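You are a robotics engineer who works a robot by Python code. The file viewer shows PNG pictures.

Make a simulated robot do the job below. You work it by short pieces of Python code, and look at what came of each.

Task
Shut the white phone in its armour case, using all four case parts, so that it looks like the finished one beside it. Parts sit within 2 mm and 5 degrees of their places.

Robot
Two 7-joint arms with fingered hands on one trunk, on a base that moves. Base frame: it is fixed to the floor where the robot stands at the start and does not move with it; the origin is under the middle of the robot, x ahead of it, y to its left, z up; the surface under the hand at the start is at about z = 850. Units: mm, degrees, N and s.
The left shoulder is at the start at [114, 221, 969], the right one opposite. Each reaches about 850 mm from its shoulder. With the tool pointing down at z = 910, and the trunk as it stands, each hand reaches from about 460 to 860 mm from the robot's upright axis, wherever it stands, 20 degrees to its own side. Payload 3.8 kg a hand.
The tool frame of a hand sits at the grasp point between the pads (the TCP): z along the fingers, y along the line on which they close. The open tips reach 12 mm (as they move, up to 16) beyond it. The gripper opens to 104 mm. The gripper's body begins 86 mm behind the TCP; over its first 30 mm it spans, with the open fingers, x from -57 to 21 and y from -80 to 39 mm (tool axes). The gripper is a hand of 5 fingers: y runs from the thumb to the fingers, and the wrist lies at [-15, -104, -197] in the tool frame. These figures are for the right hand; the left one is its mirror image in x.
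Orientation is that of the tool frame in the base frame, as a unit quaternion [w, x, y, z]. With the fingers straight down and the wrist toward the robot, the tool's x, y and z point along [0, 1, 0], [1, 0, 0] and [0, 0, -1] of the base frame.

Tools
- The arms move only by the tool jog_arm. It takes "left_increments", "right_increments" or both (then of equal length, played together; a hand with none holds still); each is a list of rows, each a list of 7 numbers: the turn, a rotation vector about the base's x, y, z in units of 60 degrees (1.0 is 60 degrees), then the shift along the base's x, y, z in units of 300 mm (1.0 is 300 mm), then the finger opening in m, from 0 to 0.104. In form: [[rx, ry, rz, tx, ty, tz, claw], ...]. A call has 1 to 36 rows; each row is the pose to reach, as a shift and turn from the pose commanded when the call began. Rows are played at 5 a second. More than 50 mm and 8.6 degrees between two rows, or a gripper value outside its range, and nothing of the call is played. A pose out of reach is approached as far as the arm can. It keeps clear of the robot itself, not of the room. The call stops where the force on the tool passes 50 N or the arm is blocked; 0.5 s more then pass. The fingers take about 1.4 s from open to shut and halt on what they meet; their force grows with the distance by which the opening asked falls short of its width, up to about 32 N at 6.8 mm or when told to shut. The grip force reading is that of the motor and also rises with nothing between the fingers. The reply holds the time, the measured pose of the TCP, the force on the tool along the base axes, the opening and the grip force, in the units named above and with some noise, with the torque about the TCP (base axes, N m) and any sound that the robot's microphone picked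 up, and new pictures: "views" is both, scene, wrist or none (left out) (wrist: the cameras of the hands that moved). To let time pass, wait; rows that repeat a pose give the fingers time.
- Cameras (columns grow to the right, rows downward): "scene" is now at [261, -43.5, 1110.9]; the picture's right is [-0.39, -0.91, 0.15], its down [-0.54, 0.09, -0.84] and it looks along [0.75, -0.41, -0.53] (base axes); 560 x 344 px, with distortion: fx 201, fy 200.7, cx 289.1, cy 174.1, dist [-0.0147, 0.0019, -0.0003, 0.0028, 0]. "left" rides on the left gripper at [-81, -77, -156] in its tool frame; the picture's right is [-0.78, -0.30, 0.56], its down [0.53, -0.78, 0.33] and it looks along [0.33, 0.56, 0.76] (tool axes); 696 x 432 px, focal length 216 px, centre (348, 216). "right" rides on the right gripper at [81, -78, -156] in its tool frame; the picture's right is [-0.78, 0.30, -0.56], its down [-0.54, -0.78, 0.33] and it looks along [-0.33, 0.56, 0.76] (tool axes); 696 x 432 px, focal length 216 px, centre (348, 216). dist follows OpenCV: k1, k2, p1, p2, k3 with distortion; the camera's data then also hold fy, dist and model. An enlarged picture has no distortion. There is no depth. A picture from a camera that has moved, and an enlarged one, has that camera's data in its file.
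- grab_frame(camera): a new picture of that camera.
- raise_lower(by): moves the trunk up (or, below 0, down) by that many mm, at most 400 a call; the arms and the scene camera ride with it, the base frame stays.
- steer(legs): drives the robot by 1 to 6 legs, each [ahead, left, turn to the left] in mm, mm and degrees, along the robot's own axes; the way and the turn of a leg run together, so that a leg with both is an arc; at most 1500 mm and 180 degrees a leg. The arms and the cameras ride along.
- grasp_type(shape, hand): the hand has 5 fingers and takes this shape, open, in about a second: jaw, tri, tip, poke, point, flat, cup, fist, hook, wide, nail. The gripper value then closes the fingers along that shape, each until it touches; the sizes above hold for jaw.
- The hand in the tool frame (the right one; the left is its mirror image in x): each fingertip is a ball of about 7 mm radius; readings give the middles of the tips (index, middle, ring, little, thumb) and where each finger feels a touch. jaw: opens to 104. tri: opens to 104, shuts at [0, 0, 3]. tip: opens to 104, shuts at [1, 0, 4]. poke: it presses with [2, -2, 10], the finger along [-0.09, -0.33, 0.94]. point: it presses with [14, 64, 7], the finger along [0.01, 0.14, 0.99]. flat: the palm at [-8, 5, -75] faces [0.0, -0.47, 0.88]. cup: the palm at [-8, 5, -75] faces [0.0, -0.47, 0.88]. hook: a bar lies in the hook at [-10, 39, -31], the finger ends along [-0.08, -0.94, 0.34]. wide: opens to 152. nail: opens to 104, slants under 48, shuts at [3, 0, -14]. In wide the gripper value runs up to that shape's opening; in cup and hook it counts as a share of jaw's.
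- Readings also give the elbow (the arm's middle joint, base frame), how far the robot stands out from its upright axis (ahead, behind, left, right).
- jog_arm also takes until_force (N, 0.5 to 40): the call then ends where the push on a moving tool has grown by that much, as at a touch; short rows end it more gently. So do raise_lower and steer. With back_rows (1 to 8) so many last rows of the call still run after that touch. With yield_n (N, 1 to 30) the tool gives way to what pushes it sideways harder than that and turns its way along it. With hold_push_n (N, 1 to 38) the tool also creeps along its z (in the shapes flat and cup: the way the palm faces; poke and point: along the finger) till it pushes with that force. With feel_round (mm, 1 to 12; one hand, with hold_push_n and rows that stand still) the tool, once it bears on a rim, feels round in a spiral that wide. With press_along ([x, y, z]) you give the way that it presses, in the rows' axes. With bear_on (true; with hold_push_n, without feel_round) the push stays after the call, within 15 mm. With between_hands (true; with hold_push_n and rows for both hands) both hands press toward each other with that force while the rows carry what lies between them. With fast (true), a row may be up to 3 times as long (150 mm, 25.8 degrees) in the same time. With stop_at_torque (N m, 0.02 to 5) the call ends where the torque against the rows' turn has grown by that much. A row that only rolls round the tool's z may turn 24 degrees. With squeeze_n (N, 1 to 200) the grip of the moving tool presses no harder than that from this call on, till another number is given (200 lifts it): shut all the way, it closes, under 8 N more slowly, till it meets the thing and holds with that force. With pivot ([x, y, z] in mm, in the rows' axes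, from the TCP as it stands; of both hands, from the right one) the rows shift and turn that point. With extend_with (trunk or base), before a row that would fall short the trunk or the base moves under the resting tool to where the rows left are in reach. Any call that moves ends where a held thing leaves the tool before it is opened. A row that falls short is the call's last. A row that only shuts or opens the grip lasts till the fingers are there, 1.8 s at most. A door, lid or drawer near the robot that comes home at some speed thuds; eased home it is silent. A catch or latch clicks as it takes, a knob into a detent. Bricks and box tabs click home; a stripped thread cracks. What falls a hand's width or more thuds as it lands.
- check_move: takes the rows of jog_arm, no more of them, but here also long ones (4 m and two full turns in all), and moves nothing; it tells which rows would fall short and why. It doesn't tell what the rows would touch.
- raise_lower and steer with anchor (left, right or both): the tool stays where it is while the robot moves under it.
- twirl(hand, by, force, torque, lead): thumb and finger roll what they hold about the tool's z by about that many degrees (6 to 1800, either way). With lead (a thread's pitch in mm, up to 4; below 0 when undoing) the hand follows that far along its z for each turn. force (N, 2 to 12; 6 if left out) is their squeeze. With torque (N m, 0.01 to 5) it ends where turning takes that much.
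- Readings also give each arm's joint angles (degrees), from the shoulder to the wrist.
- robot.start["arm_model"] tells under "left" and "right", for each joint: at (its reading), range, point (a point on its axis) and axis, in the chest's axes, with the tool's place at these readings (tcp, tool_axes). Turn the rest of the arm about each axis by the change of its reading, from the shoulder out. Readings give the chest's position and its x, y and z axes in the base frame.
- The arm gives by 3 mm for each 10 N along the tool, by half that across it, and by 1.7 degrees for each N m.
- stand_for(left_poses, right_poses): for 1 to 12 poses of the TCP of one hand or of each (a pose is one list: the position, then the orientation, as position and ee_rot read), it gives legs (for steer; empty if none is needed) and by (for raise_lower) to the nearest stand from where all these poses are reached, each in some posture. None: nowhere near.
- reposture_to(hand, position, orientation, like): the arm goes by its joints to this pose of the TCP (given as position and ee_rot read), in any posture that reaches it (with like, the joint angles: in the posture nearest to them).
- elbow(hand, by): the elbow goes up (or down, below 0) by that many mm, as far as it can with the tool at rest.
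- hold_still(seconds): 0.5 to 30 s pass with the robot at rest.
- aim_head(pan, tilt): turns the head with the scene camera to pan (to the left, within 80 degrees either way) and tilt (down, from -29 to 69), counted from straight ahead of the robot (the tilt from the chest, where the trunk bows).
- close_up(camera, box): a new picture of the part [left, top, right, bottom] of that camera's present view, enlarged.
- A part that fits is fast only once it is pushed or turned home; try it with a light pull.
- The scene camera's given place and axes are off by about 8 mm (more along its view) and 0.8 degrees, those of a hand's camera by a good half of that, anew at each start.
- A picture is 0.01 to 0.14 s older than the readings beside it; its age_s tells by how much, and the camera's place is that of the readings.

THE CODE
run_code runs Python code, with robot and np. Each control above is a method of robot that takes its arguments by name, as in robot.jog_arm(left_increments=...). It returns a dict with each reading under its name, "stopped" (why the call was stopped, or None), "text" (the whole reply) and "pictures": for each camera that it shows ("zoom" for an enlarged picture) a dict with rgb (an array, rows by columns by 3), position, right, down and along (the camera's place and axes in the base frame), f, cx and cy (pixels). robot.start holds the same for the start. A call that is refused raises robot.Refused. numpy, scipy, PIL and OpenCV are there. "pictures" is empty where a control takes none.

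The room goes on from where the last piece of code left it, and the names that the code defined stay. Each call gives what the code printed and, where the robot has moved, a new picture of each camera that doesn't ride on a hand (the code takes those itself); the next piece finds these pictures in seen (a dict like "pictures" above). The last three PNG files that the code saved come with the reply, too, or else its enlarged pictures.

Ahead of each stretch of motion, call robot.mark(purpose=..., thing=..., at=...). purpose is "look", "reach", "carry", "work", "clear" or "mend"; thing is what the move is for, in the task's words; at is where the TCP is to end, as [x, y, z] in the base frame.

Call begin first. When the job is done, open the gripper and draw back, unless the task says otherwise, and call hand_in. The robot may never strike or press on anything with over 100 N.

Request:
begin()

```text
The code runs in /workdir/runs/start0.
clock: 0.0
left_position: [562.4, 111.7, 1123.7]
left_ee_rot: [0.0, 0.707, 0.707, 0.0]
left_ft_force: [-0.4, -0.4, -0.2]
left_ft_torque: [-0.02, -0.01, -0.01]
left_grip_width: 103.9
left_grasp_force: 0.0
left_shape: jaw
left_fingertips: [[-6.1, 58.0, 3.1], [11.5, 59.4, 4.5], [27.3, 60.2, 0.9], [43.6, 57.1, -18.7], [-0.1, -58.1, 2.2]]
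left_joint angles: [133.3, 27.2, -55.0, 83.8, 71.8, -115.2, 48.3]
left_elbow: [361.9, 331.6, 1083.5]
right_position: [427.0, -285.5, 1098.2]
right_ee_rot: [-0.001, 0.707, 0.707, 0.001]
right_ft_force: [0.3, 0.2, 0.2]
right_ft_torque: [0.01, -0.03, -0.03]
right_grip_width: 103.6
right_grasp_force: 0.0
right_shape: jaw
right_fingertips: [[5.7, 58.2, 2.5], [-10.9, 59.1, 4.1], [-28.5, 58.7, 0.6], [-43.4, 56.8, -18.7], [-0.8, -59.3, 1.5]]
right_joint angles: [35.4, 117.7, 35.7, 112.4, 117.0, -88.8, 36.0]
right_elbow: [102.2, -470.6, 1120.7]
trunk travel left (down, up): [-75.0, 381.0]
robot x, y, heading: [-2.1, -5.0, 0.1]
stands out: [638.0, 318.0, 413.0, 550.0]
chest position: [77.7, 0.5, 983.2]
chest axes: [[0.9295, 0.0, -0.3689], [0.0, 1.0, 0.0], [0.3689, 0.0, 0.9295]]
head pan, tilt: [-24.8, 12.3]
at 0 s; pictures: scene
```

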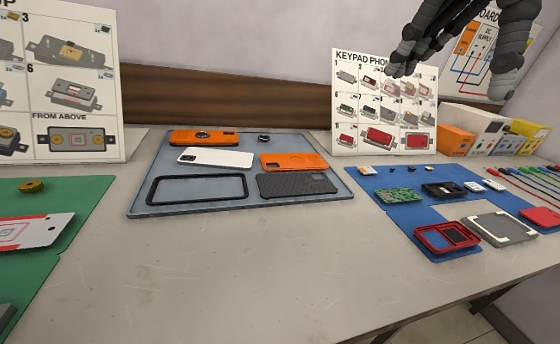

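```python
from PIL import Image
import json
print(robot.start.keys())
def save(p,name,scale=1):
    im=Image.fromarray(np.asarray(p['rgb']).astype(np.uint8))
    if scale!=1: im=im.resize((int(im.width*scale),int(im.height*scale)),Image.LANCZOS)
    im.save(name)
def info(p): return {k:(np.round(v,3).tolist() if k!='rgb' and not isinstance(v,str) else (v if k!='rgb' else v.shape)) for k,v in p.items()}
z=robot.close_up(camera='scene',box=[115,110,365,230])
print(z['text'])
pz=z['pictures']['zoom'];print(info(pz))
save(pz,'z0.png')
l=robot.grab_frame(camera='left');r=robot.grab_frame(camera='right')
print(info(l['pictures']['left']));print(info(r['pictures']['right']))
save(l['pictures']['left'],'l0.png');save(r['pictures']['right'],'r0.png')
print(robot.start['arm_model'])
```

```text
dict_keys(['stopped', 'text', 'clock', 'left_position', 'left_ee_rot', 'left_ft_force', 'left_ft_torque', 'left_grip_width', 'left_grasp_force', 'left_shape', 'left_fingertips', 'left_joint angles', 'left_elbow', 'right_position', 'right_ee_rot', 'right_ft_force', 'right_ft_torque', 'right_grip_width', 'right_grasp_force', 'right_shape', 'right_fingertips', 'right_joint angles', 'right_elbow', 'trunk travel left (down, up)', 'robot x, y, heading', 'stands out', 'chest position', 'chest axes', 'head pan, tilt', 'pictures', 'arm_model'])
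2.21 times; it has an f, cx and cy of its own
{'position': [261.0, -43.5, 1110.9], 'right': [-0.39, -0.908, 0.155], 'down': [-0.54, 0.089, -0.837], 'along': [0.746, -0.409, -0.526], 'f': 444.5, 'cx': 392.2, 'cy': 180.9, 'age_s': 0.014, 'rgb': (344, 560, 3)}
{'position': [484.0, 32.0, 1280.2], 'right': [-0.295, -0.776, -0.558], 'down': [-0.777, 0.535, -0.332], 'along': [0.556, 0.335, -0.761], 'f': 216.3, 'cx': 348.0, 'cy': 216.0, 'age_s': 0.039, 'rgb': (432, 696, 3)}
{'position': [348.7, -203.6, 1253.9], 'right': [0.297, -0.776, 0.557], 'down': [-0.777, -0.535, -0.332], 'along': [0.556, -0.334, -0.761], 'f': 216.3, 'cx': 348.0, 'cy': 216.0, 'age_s': 0.025, 'rgb': (432, 696, 3)}
{'left': {'at': [133.27, 27.16, -55.04, 83.78, 71.75, -115.17, 48.26], 'range': [[-66.0, 170.0], [-23.0, 147.0], [-147.0, 147.0], [2.0, 144.0], [-164.0, 164.0], [-115.0, 115.0], [-172.0, 172.0]], 'point': [[39.6, 152.1, 0.1], [39.6, 221.1, 0.1], [96.3, 261.1, 53.6], [225.2, 332.9, 198.2], [239.4, 277.8, 291.2], [228.3, 127.2, 455.3], [275.3, 127.2, 426.7]], 'axis': [[0.0, -1.0, 0.0], [-0.6857, 0.0, 0.7279], [-0.6476, -0.4565, -0.61], [0.7524, -0.5098, -0.4172], [0.0496, 0.6754, -0.7358], [-0.3883, -0.6657, -0.6372], [-0.854, 0.0, 0.5203]], 'slides': [False, False, False, False, False, False, False], 'tcp': [398.1, 112.2, 310.5], 'tool_axes': [[-0.0001, 1.0, 0.0], [0.9295, 0.0001, 0.3688], [0.3688, 0.0, -0.9295]]}, 'right': {'at': [35.36, 117.72, 35.65, 112.44, 117.01, -88.77, 36.03], 'range': [[-66.0, 170.0], [-23.0, 147.0], [-147.0, 147.0], [2.0, 144.0], [-164.0, 164.0], [-115.0, 115.0], [-172.0, 172.0]], 'point': [[39.6, -152.0, 0.2], [39.6, -221.1, 0.2], [16.0, -298.6, 33.4], [-28.3, -471.5, 137.3], [14.5, -430.9, 229.0], [112.4, -299.6, 380.4], [159.4, -299.6, 351.7]], 'axis': [[0.0, -1.0, 0.0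], [-0.8153, 0.0, -0.579], [-0.2694, -0.8852, 0.3793], [-0.8917, 0.378, 0.2489], [0.439, 0.5886, 0.6789], [0.3069, -0.8083, 0.5024], [0.8537, 0.0004, -0.5208]], 'slides': [False, False, False, False, False, False, False], 'tcp': [282.2, -284.6, 235.5], 'tool_axes': [[-0.0006, 1.0, -0.0003], [0.9297, 0.0007, 0.3684], [0.3684, 0.0, -0.9297]]}}
at 0 s; pictures: z0.png, l0.png, r0.png
```

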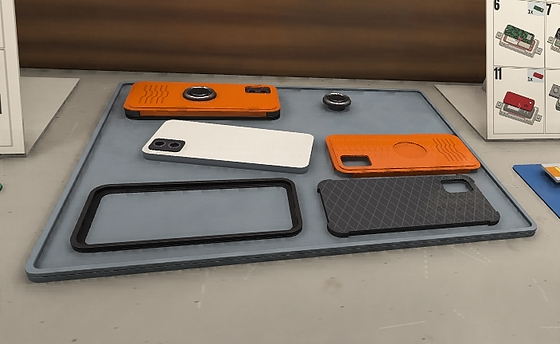

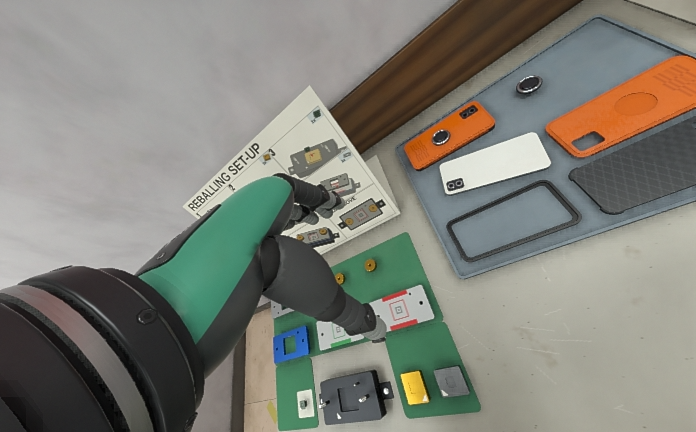

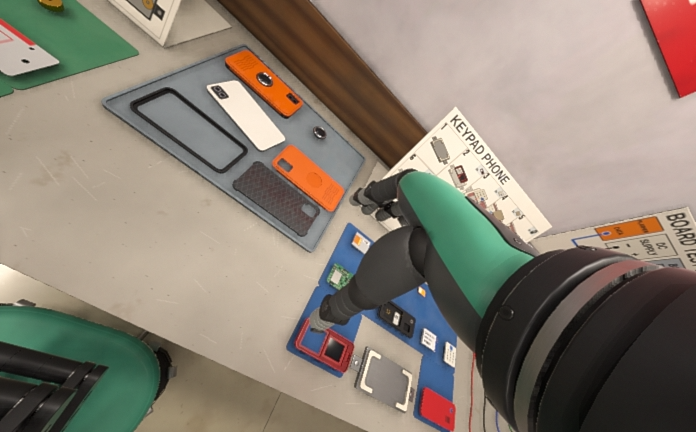

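```python
Z={}
def zoom(cam,box,name,scale=1):
    z=robot.close_up(camera=cam,box=box)['pictures']['zoom']
    Z[name]=z; save(z,name+'.png',scale); print(name,info(z)); return z
zoom('scene',[160,115,250,170],'s_fin',2)
zoom('scene',[245,125,345,205],'s_r',2)
zoom('scene',[140,140,260,215],'s_l',2)
```

```text
s_fin {'position': [261.0, -43.5, 1110.9], 'right': [-0.39, -0.908, 0.155], 'down': [-0.54, 0.089, -0.837], 'along': [0.746, -0.409, -0.526], 'f': 1228.8, 'cx': 799.3, 'cy': 367.1, 'age_s': 0.014, 'rgb': (344, 560, 3)}
s_r {'position': [261.0, -43.5, 1110.9], 'right': [-0.39, -0.908, 0.155], 'down': [-0.54, 0.089, -0.837], 'along': [0.746, -0.409, -0.526], 'f': 860.2, 'cx': 255.2, 'cy': 210.7, 'age_s': 0.014, 'rgb': (344, 560, 3)}
s_l {'position': [261.0, -43.5, 1110.9], 'right': [-0.39, -0.908, 0.155], 'down': [-0.54, 0.089, -0.837], 'along': [0.746, -0.409, -0.526], 'f': 909.0, 'cx': 687.9, 'cy': 155.9, 'age_s': 0.014, 'rgb': (344, 560, 3)}
at 0 s; pictures: s_fin.png, s_r.png, s_l.png
```

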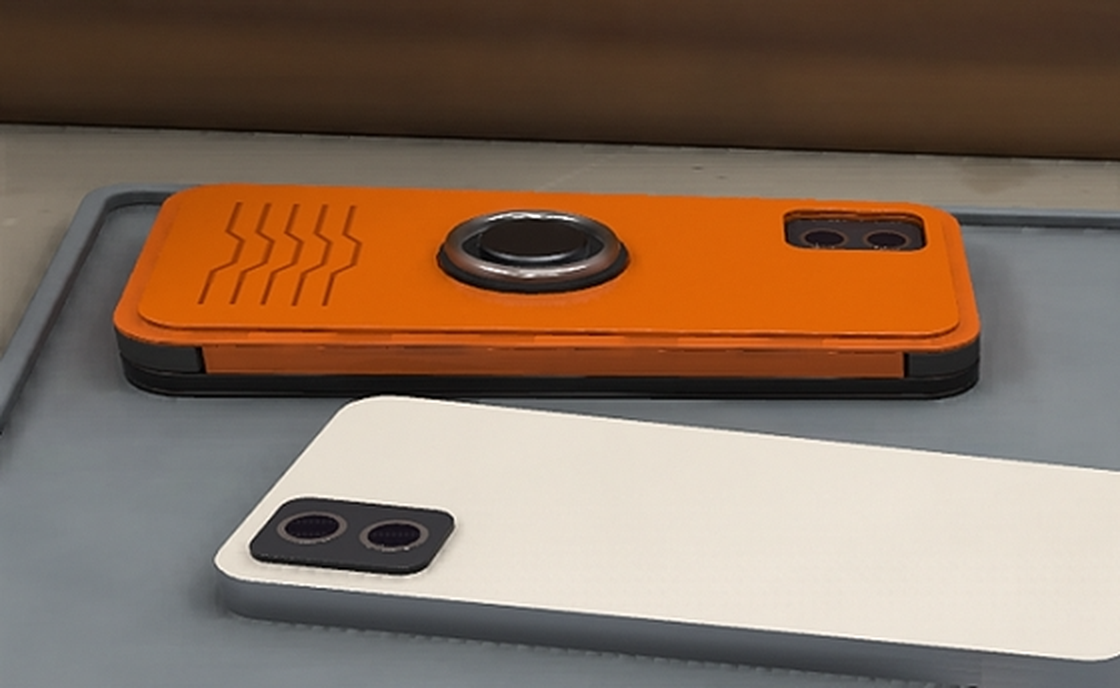

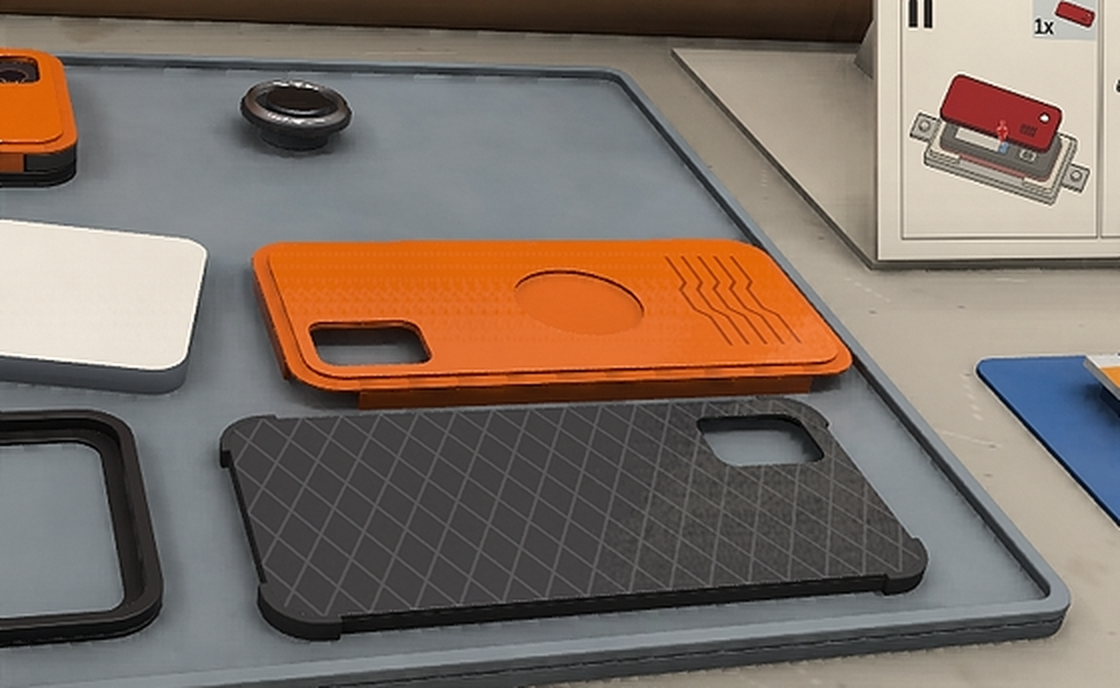

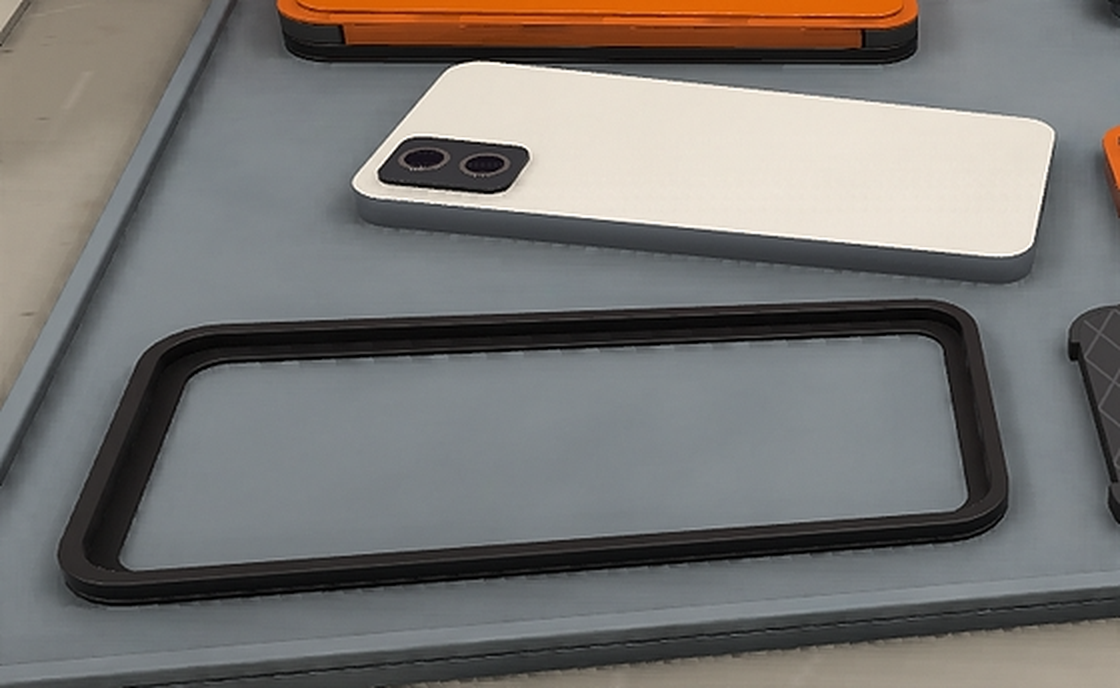

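```python
zoom('left',[430,125,590,270],'l_a',2)
zoom('left',[535,45,696,225],'l_b',2)
zoom('left',[395,60,560,180],'l_c',2)
```

```text
l_a {'position': [484.0, 32.0, 1280.2], 'right': [-0.295, -0.776, -0.558], 'down': [-0.777, 0.535, -0.332], 'along': [0.556, 0.335, -0.761], 'f': 644.5, 'cx': -134.6, 'cy': 271.1, 'age_s': 0.039, 'rgb': (432, 696, 3)}
l_b {'position': [484.0, 32.0, 1280.2], 'right': [-0.295, -0.776, -0.558], 'down': [-0.777, 0.535, -0.332], 'along': [0.556, 0.335, -0.761], 'f': 519.2, 'cx': -139.2, 'cy': 410.4, 'age_s': 0.039, 'rgb': (432, 696, 3)}
l_c {'position': [484.0, 32.0, 1280.2], 'right': [-0.295, -0.776, -0.558], 'down': [-0.777, 0.535, -0.332], 'along': [0.556, 0.335, -0.761], 'f': 778.8, 'cx': -118.2, 'cy': 561.6, 'age_s': 0.039, 'rgb': (432, 696, 3)}
at 0 s; pictures: l_a.png, l_b.png, l_c.png
```

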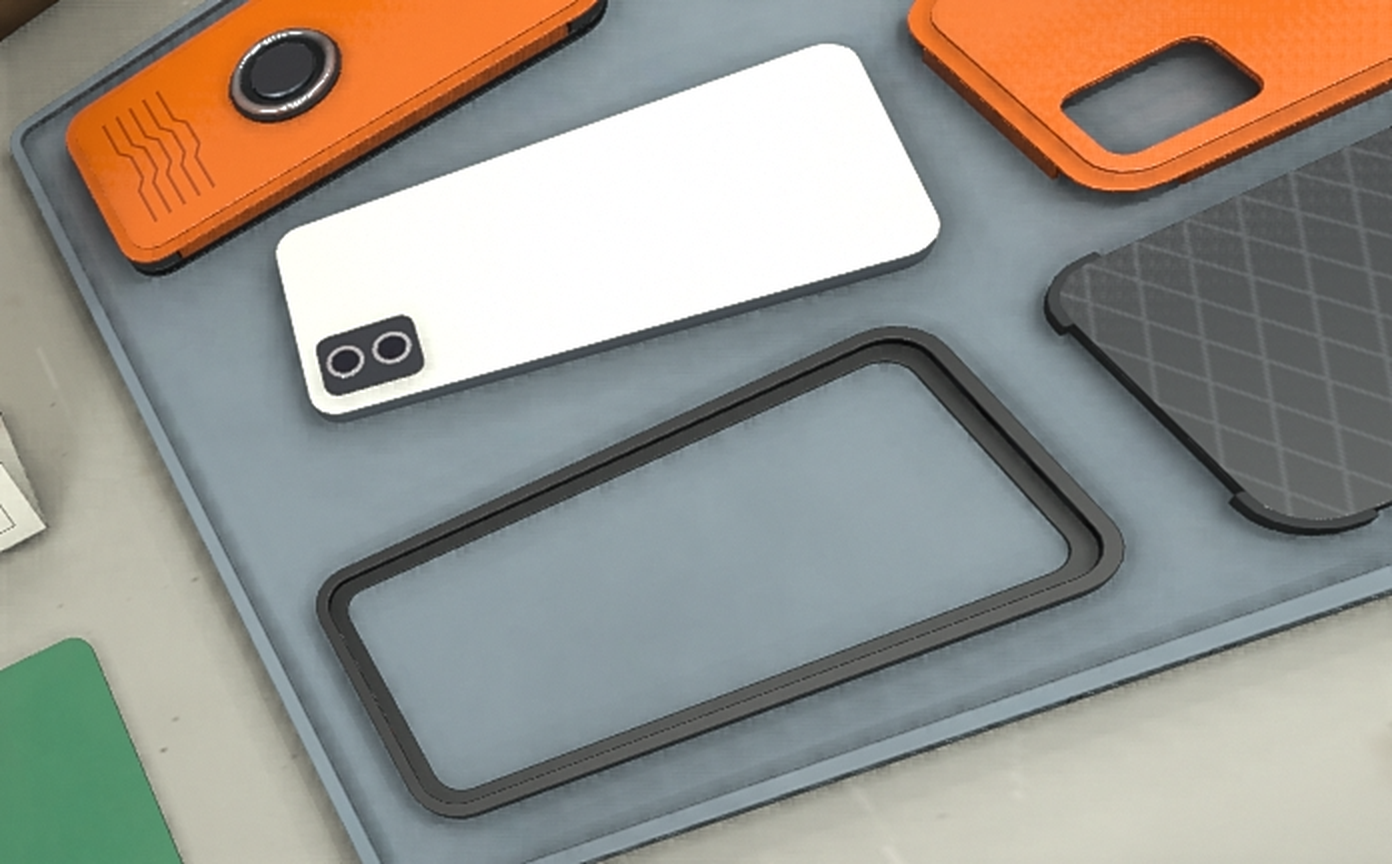

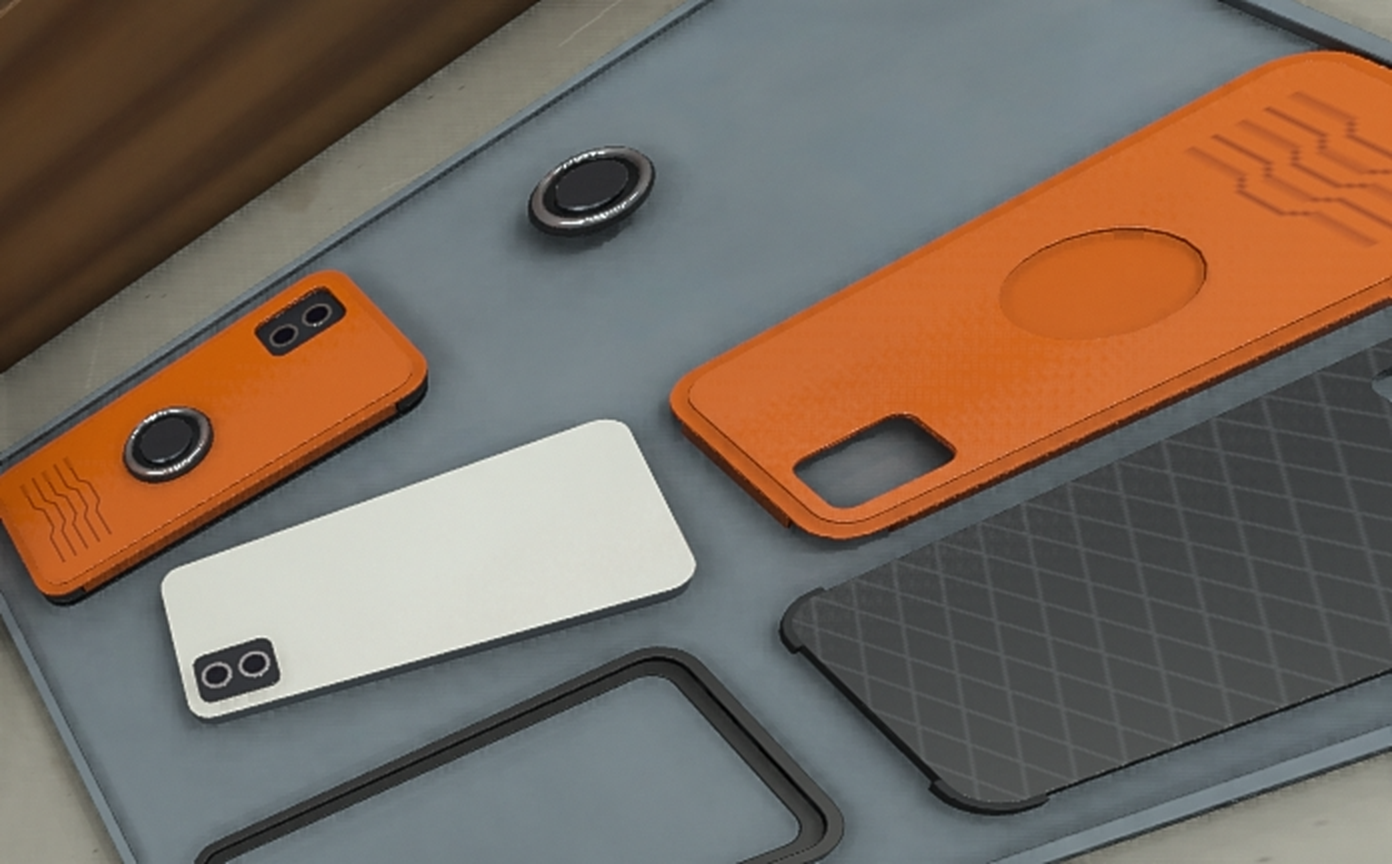

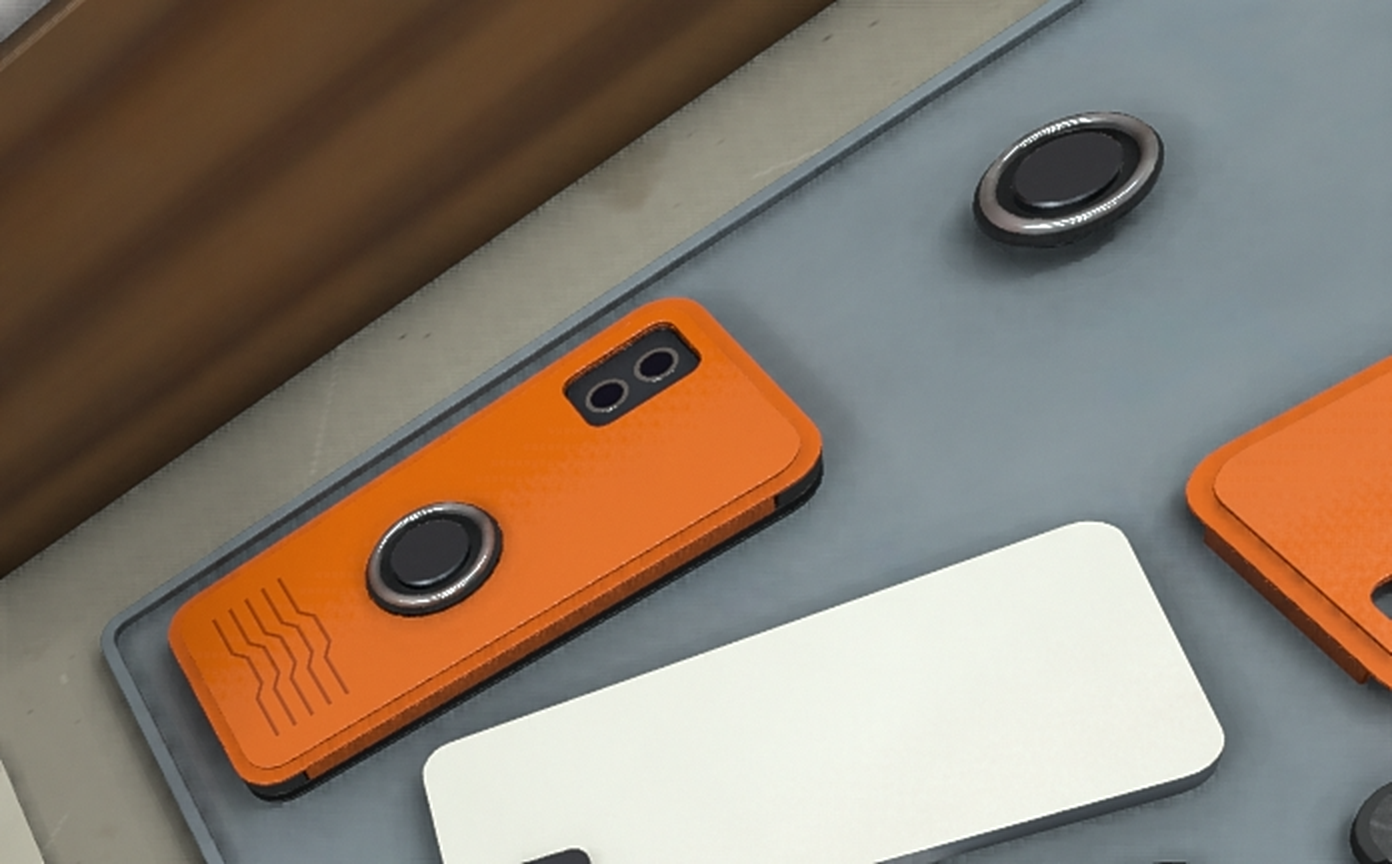

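```python
zoom('right',[120,75,290,185],'r_a',2)
zoom('right',[220,135,360,245],'r_b',2)
zoom('right',[200,40,345,150],'r_c',2)
```

```text
r_a {'position': [348.7, -203.6, 1253.9], 'right': [0.297, -0.776, 0.557], 'down': [-0.777, -0.535, -0.332], 'along': [0.556, -0.334, -0.761], 'f': 849.6, 'cx': 909.6, 'cy': 553.7, 'age_s': 0.025, 'rgb': (432, 696, 3)}
r_b {'position': [348.7, -203.6, 1253.9], 'right': [0.297, -0.776, 0.557], 'down': [-0.777, -0.535, -0.332], 'along': [0.556, -0.334, -0.761], 'f': 849.6, 'cx': 575.8, 'cy': 318.1, 'age_s': 0.025, 'rgb': (432, 696, 3)}
r_c {'position': [348.7, -203.6, 1253.9], 'right': [0.297, -0.776, 0.557], 'down': [-0.777, -0.535, -0.332], 'along': [0.556, -0.334, -0.761], 'f': 849.6, 'cx': 644.5, 'cy': 691.2, 'age_s': 0.025, 'rgb': (432, 696, 3)}
at 0 s; pictures: r_a.png, r_b.png, r_c.png
```

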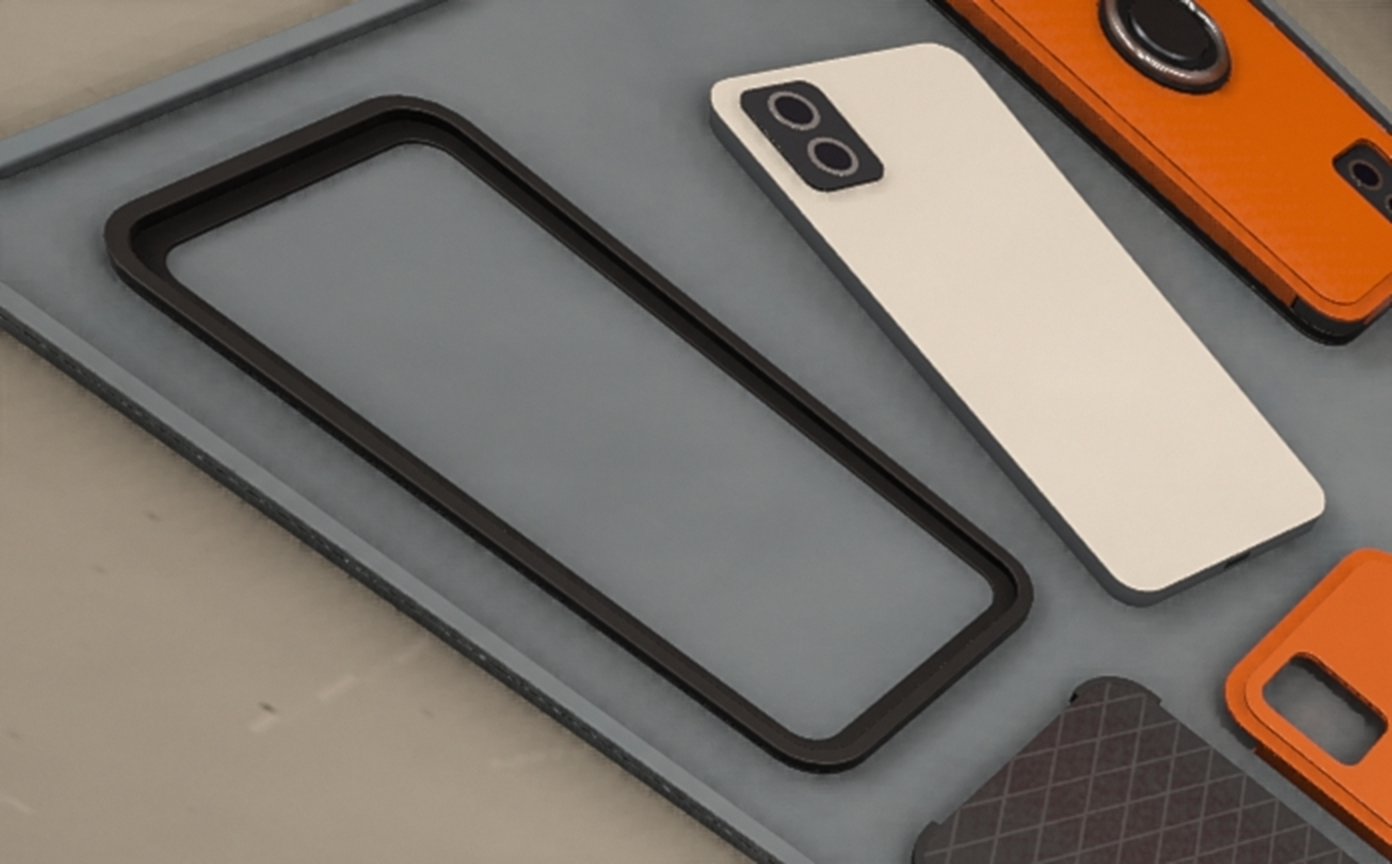

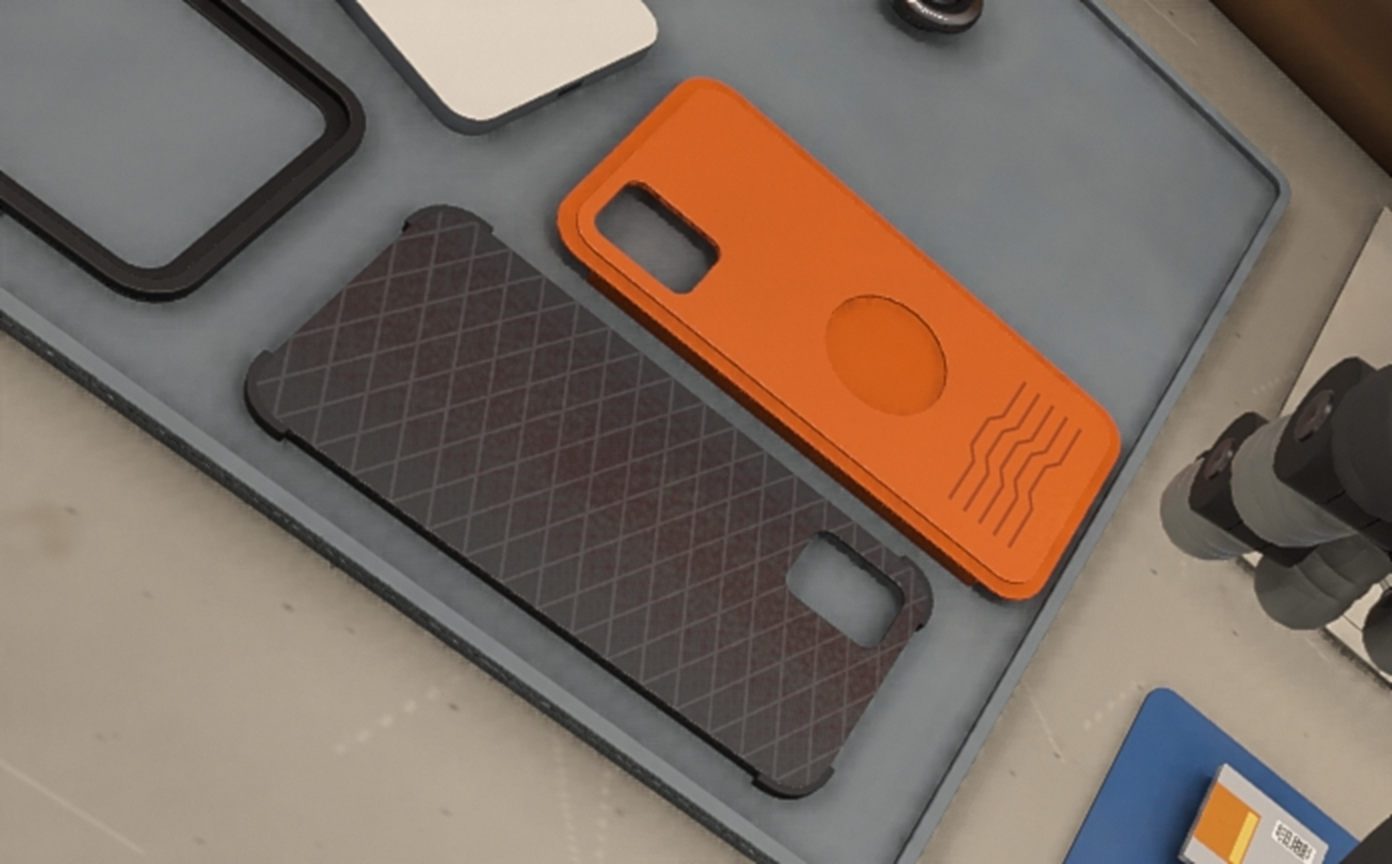

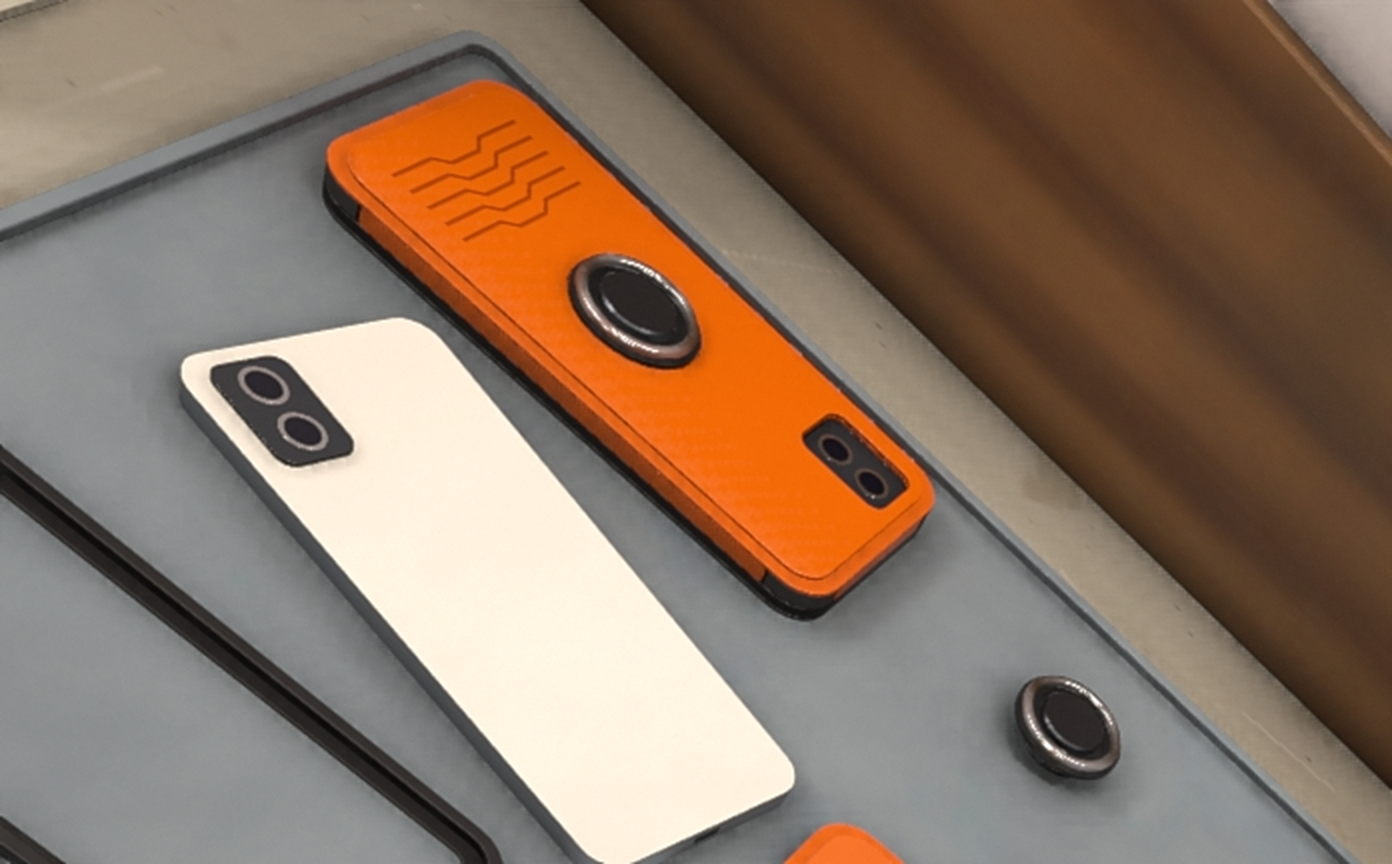

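```python
from scipy.spatial.transform import Rotation as Rot
from scipy.optimize import least_squares
import cv2
print(Z['s_r']['right'],Z['s_r']['position'],Z['l_a']['right'],Z['l_a']['position'],Z['l_a']['f'],Z['l_a']['cx'])
def camR(p):
    M=np.array([p['right'],p['down'],p['along']],float).T
    u,s,vt=np.linalg.svd(M); return u@vt
def ray(p,uv):
    d=camR(p)@np.array([(uv[0]-p['cx'])/p['f'],(uv[1]-p['cy'])/p['f'],1]); return np.array(p['position'],float),d/np.linalg.norm(d)
def tri(obs):
    A=np.zeros((3,3));b=np.zeros(3);rs=[]
    for n,uv in obs:
        o,d=ray(Z[n],np.array(uv)/2); M=np.eye(3)-np.outer(d,d);A+=M;b+=M@o;rs.append((o,M))
    X=np.linalg.solve(A,b); return X,[round(np.linalg.norm(M@(X-o)),1) for o,M in rs]
pts={'lensA':[('s_fin',(312,526)),('l_a',(345,361)),('r_a',(793,110))],
'lensB':[('s_fin',(393,535)),('l_a',(391,347)),('r_a',(833,157))],
'finring':[('s_fin',(533,238)),('l_c',(431,552)),('r_c',(640,302))],
'ring':[('s_r',(297,97)),('l_c',(1067,166)),('r_c',(1074,716))],
'fl1':[('s_fin',(824,238)),('l_c',(606,396)),('r_c',(835,449))],
'fl2':[('s_fin',(888,240)),('l_c',(656,364)),('r_c',(872,485))],
'recess':[('s_r',(580,302)),('l_b',(1104,283)),('r_b',(886,355))],
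}
for k,o in pts.items():
    X,e=tri(o);print(k,X.round(1),e, tri(o[1:]))
```

```text
[-0.3895 -0.908   0.1546] [ 261.   -43.5 1110.9] [-0.2954 -0.7757 -0.5577] [ 484.    32.  1280.2] 644.5 -134.6
lensA [700.8 -15.2 873.7] [np.float64(2.6), np.float64(1.9), np.float64(1.4)] (array([702.48155445, -13.43946292, 870.81289912]), [np.float64(0.6), np.float64(0.6)])
lensB [696.5 -28.2 873.3] [np.float64(2.6), np.float64(1.9), np.float64(1.4)] (array([698.25678505, -26.50419767, 870.37283176]), [np.float64(0.6), np.float64(0.6)])
finring [804.4 -57.7 884.9] [np.float64(3.9), np.float64(3.0), np.float64(2.1)] (array([808.56407331, -55.55487085, 880.00013579]), [np.float64(0.9), np.float64(0.9)])
ring [ 786.  -220.4  883.4] [np.float64(6.7), np.float64(4.3), np.float64(3.6)] (array([ 790.05057761, -218.21623783,  879.38187356]), [np.float64(1.7), np.float64(1.7)])
fl1 [ 817.5 -118.8  878.9] [np.float64(5.2), np.float64(3.8), np.float64(2.9)] (array([ 822.34463629, -116.65637962,  873.68337977]), [np.float64(1.4), np.float64(1.4)])
fl2 [ 816.3 -132.9  878.7] [np.float64(5.4), np.float64(4.0), np.float64(3.1)] (array([ 821.44593483, -130.84501772,  873.04479035]), [np.float64(1.6), np.float64(1.6)])
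recess [ 652.8 -266.5  876.2] [np.float64(6.9), np.float64(3.9), np.float64(3.7)] (array([ 654.94161883, -263.6908166 ,  874.64094674]), [np.float64(1.3), np.float64(1.3)])
at 0 s; pictures: none, as the robot has not moved
```

```python
from PIL import ImageDraw
def proj(p,X):
    X=np.asarray(X,float); c=(X-np.array(p['position']))@camR(p)
    x=c[...,0]/c[...,2];y=c[...,1]/c[...,2]
    if p.get('dist') is not None:
        k1,k2,p1,p2,k3=p['dist'];r2=x*x+y*y;k=1+k1*r2+k2*r2**2+k3*r2**3
        x,y=x*k+2*p1*x*y+p2*(r2+2*x*x),y*k+p1*(r2+2*y*y)+2*p2*x*y
    return np.stack([p['f']*x+p['cx'],p.get('fy',p['f'])*y+p['cy']],-1)
def ortho(p,z,x0,x1,y0,y1,s=2,grid=50):
    xs=x1-(np.arange(int((x1-x0)*s))+.5)/s; ys=y1-(np.arange(int((y1-y0)*s))+.5)/s
    X=np.stack(np.broadcast_arrays(xs[:,None],ys[None,:],z),-1)
    uv=proj(p,X).astype(np.float32)
    im=cv2.remap(np.asarray(p['rgb']).astype(np.uint8),uv[...,0],uv[...,1],cv2.INTER_CUBIC)
    im=Image.fromarray(im);d=ImageDraw.Draw(im)
    if grid:
        for x in np.arange(np.ceil(x0/grid)*grid,x1,grid): d.line([(0,(x1-x)*s),(im.width,(x1-x)*s)],fill=(0,255,255));d.text((2,(x1-x)*s),str(int(x)),fill=(255,255,0))
        for y in np.arange(np.ceil(y0/grid)*grid,y1,grid): d.line([((y1-y)*s,0),((y1-y)*s,im.height)],fill=(0,255,255));d.text(((y1-y)*s+2,2),str(int(y)),fill=(255,255,0))
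    return im
L0=l['pictures']['left'];R0=r['pictures']['right'];S0=robot.start['pictures']['scene']
print(info(S0))
ortho(R0,860,250,950,-600,300,1.4).save('o1.png')
ortho(L0,860,250,950,-600,300,1.4).save('o2.png')
ortho(S0,860,250,950,-600,300,1.4).save('o3.png')
```

```text
{'position': [261.0, -43.5, 1110.9], 'right': [-0.39, -0.908, 0.155], 'down': [-0.54, 0.089, -0.837], 'along': [0.746, -0.409, -0.526], 'f': 201.0, 'cx': 289.1, 'cy': 174.1, 'fy': 200.7, 'dist': [-0.015, 0.002, -0.0, 0.003, 0.0], 'model': 'radial', 'age_s': 0.014, 'rgb': (344, 560, 3)}
at 0 s; pictures: o1.png, o2.png, o3.png
```

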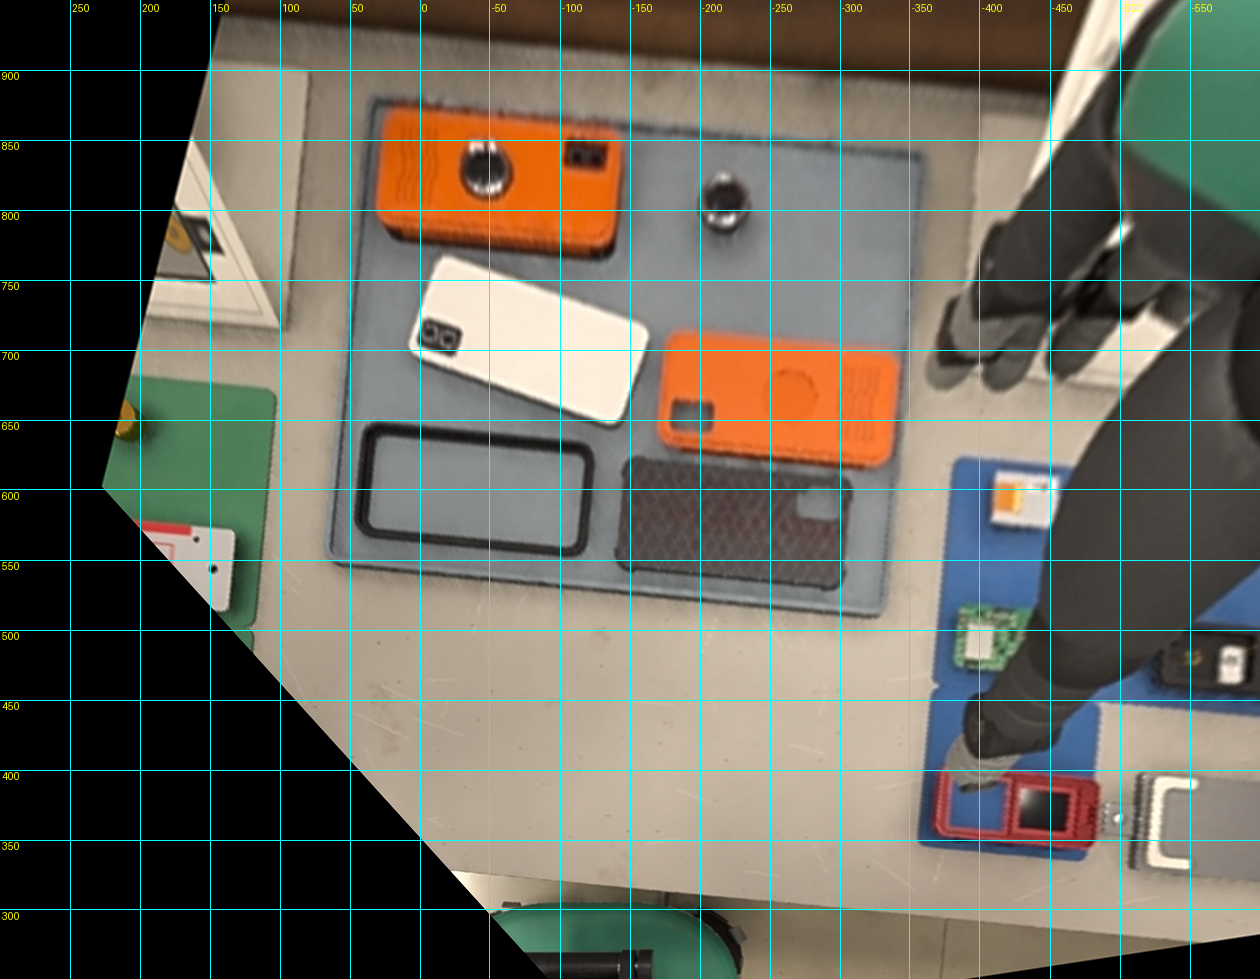

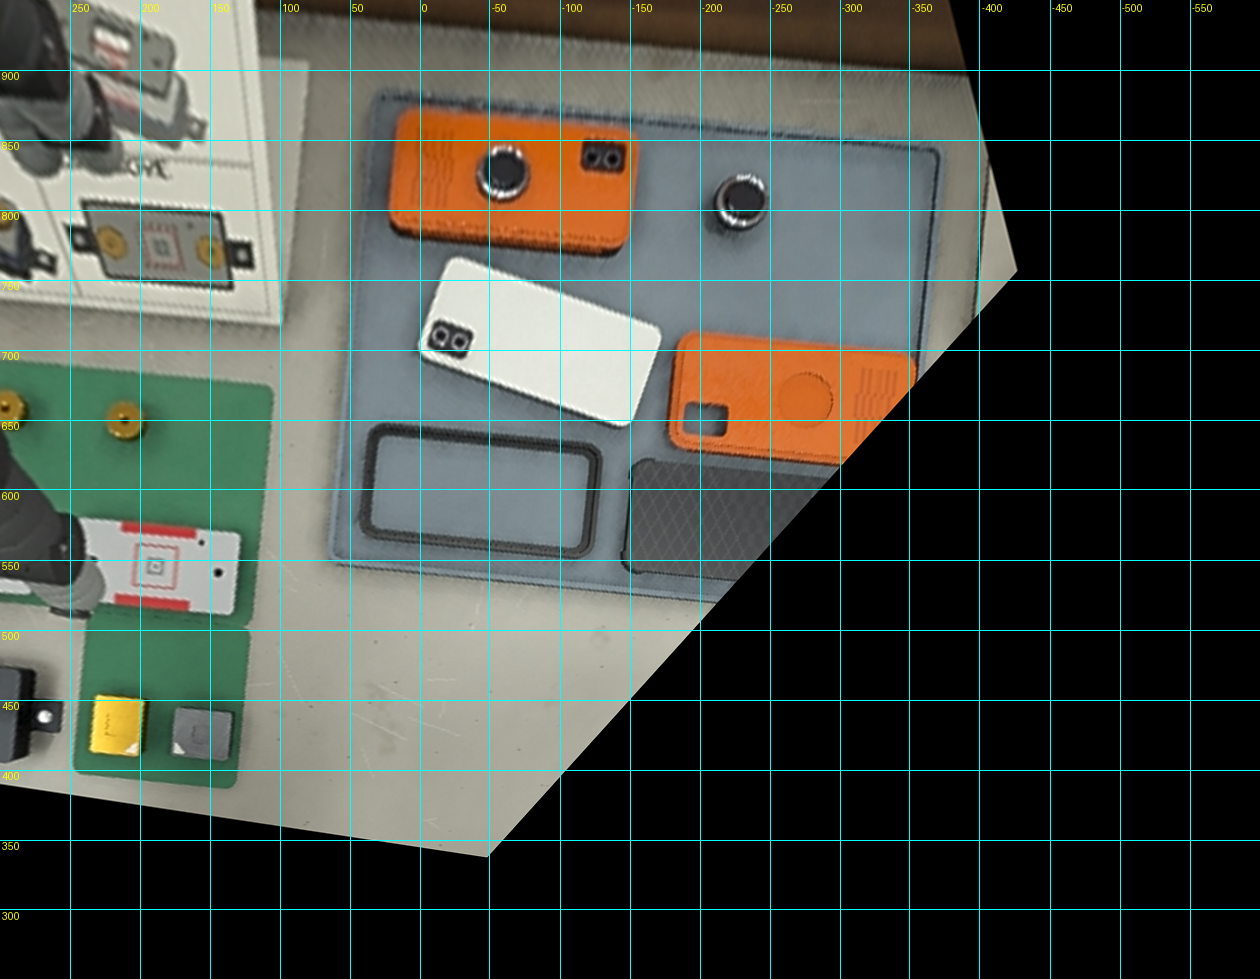

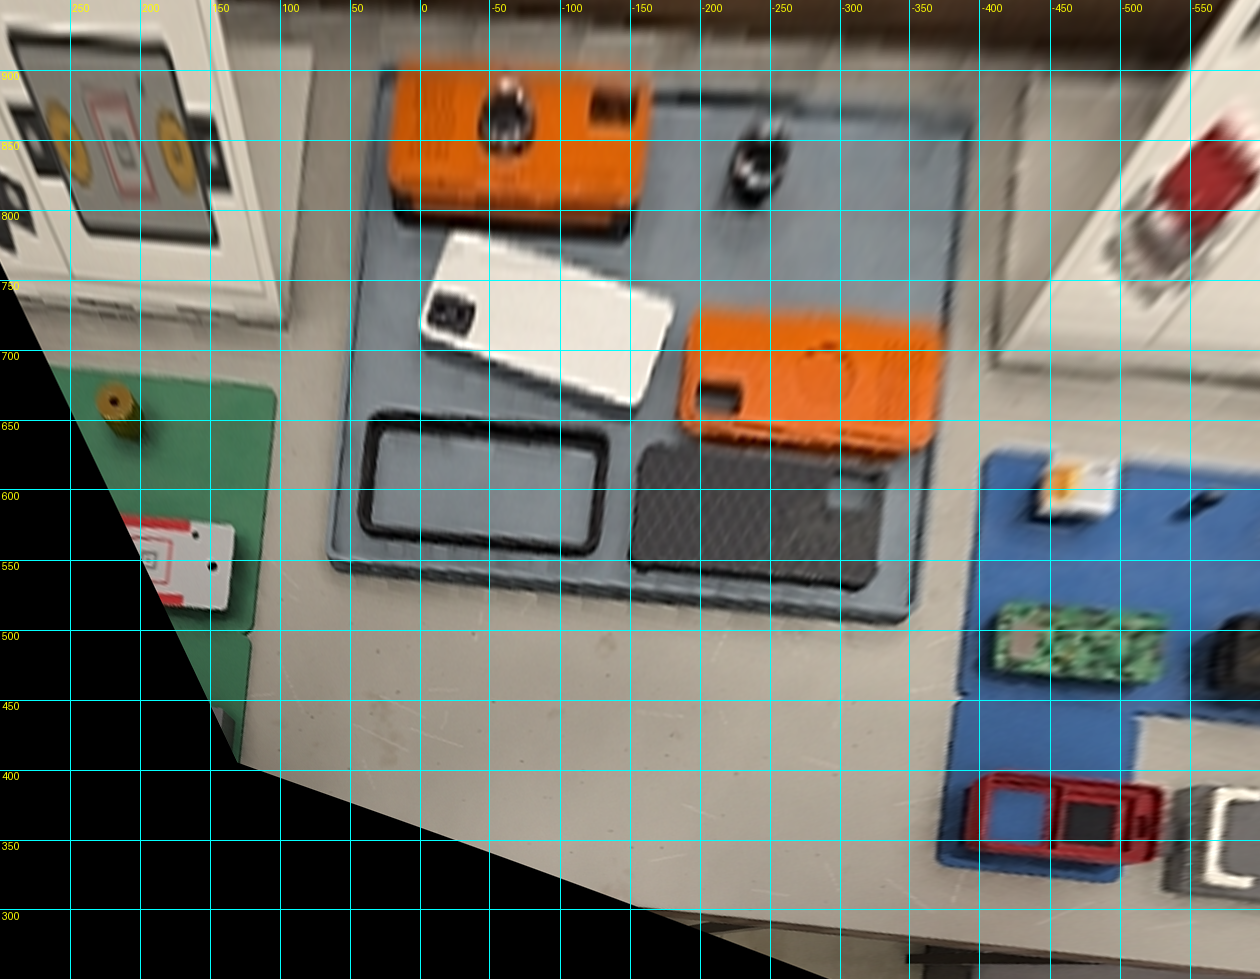

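```python
zoom('scene',[240,122,295,156],'s_ring',2)
zoom('scene',[245,150,300,184],'s_e1',2)
zoom('scene',[295,150,350,200],'s_e2',2)
```

```text
s_ring {'position': [261.0, -43.5, 1110.9], 'right': [-0.39, -0.908, 0.155], 'down': [-0.54, 0.089, -0.837], 'along': [0.746, -0.409, -0.526], 'f': 2017.2, 'cx': 498.0, 'cy': 525.3, 'age_s': 0.014, 'rgb': (344, 560, 3)}
s_e1 {'position': [261.0, -43.5, 1110.9], 'right': [-0.39, -0.908, 0.155], 'down': [-0.54, 0.089, -0.837], 'along': [0.746, -0.409, -0.526], 'f': 2027.4, 'cx': 448.2, 'cy': 243.5, 'age_s': 0.014, 'rgb': (344, 560, 3)}
s_e2 {'position': [261.0, -43.5, 1110.9], 'right': [-0.39, -0.908, 0.155], 'down': [-0.54, 0.089, -0.837], 'along': [0.746, -0.409, -0.526], 'f': 1378.4, 'cx': 51.3, 'cy': 165.5, 'age_s': 0.014, 'rgb': (344, 560, 3)}
at 0 s; pictures: s_ring.png, s_e1.png, s_e2.png
```

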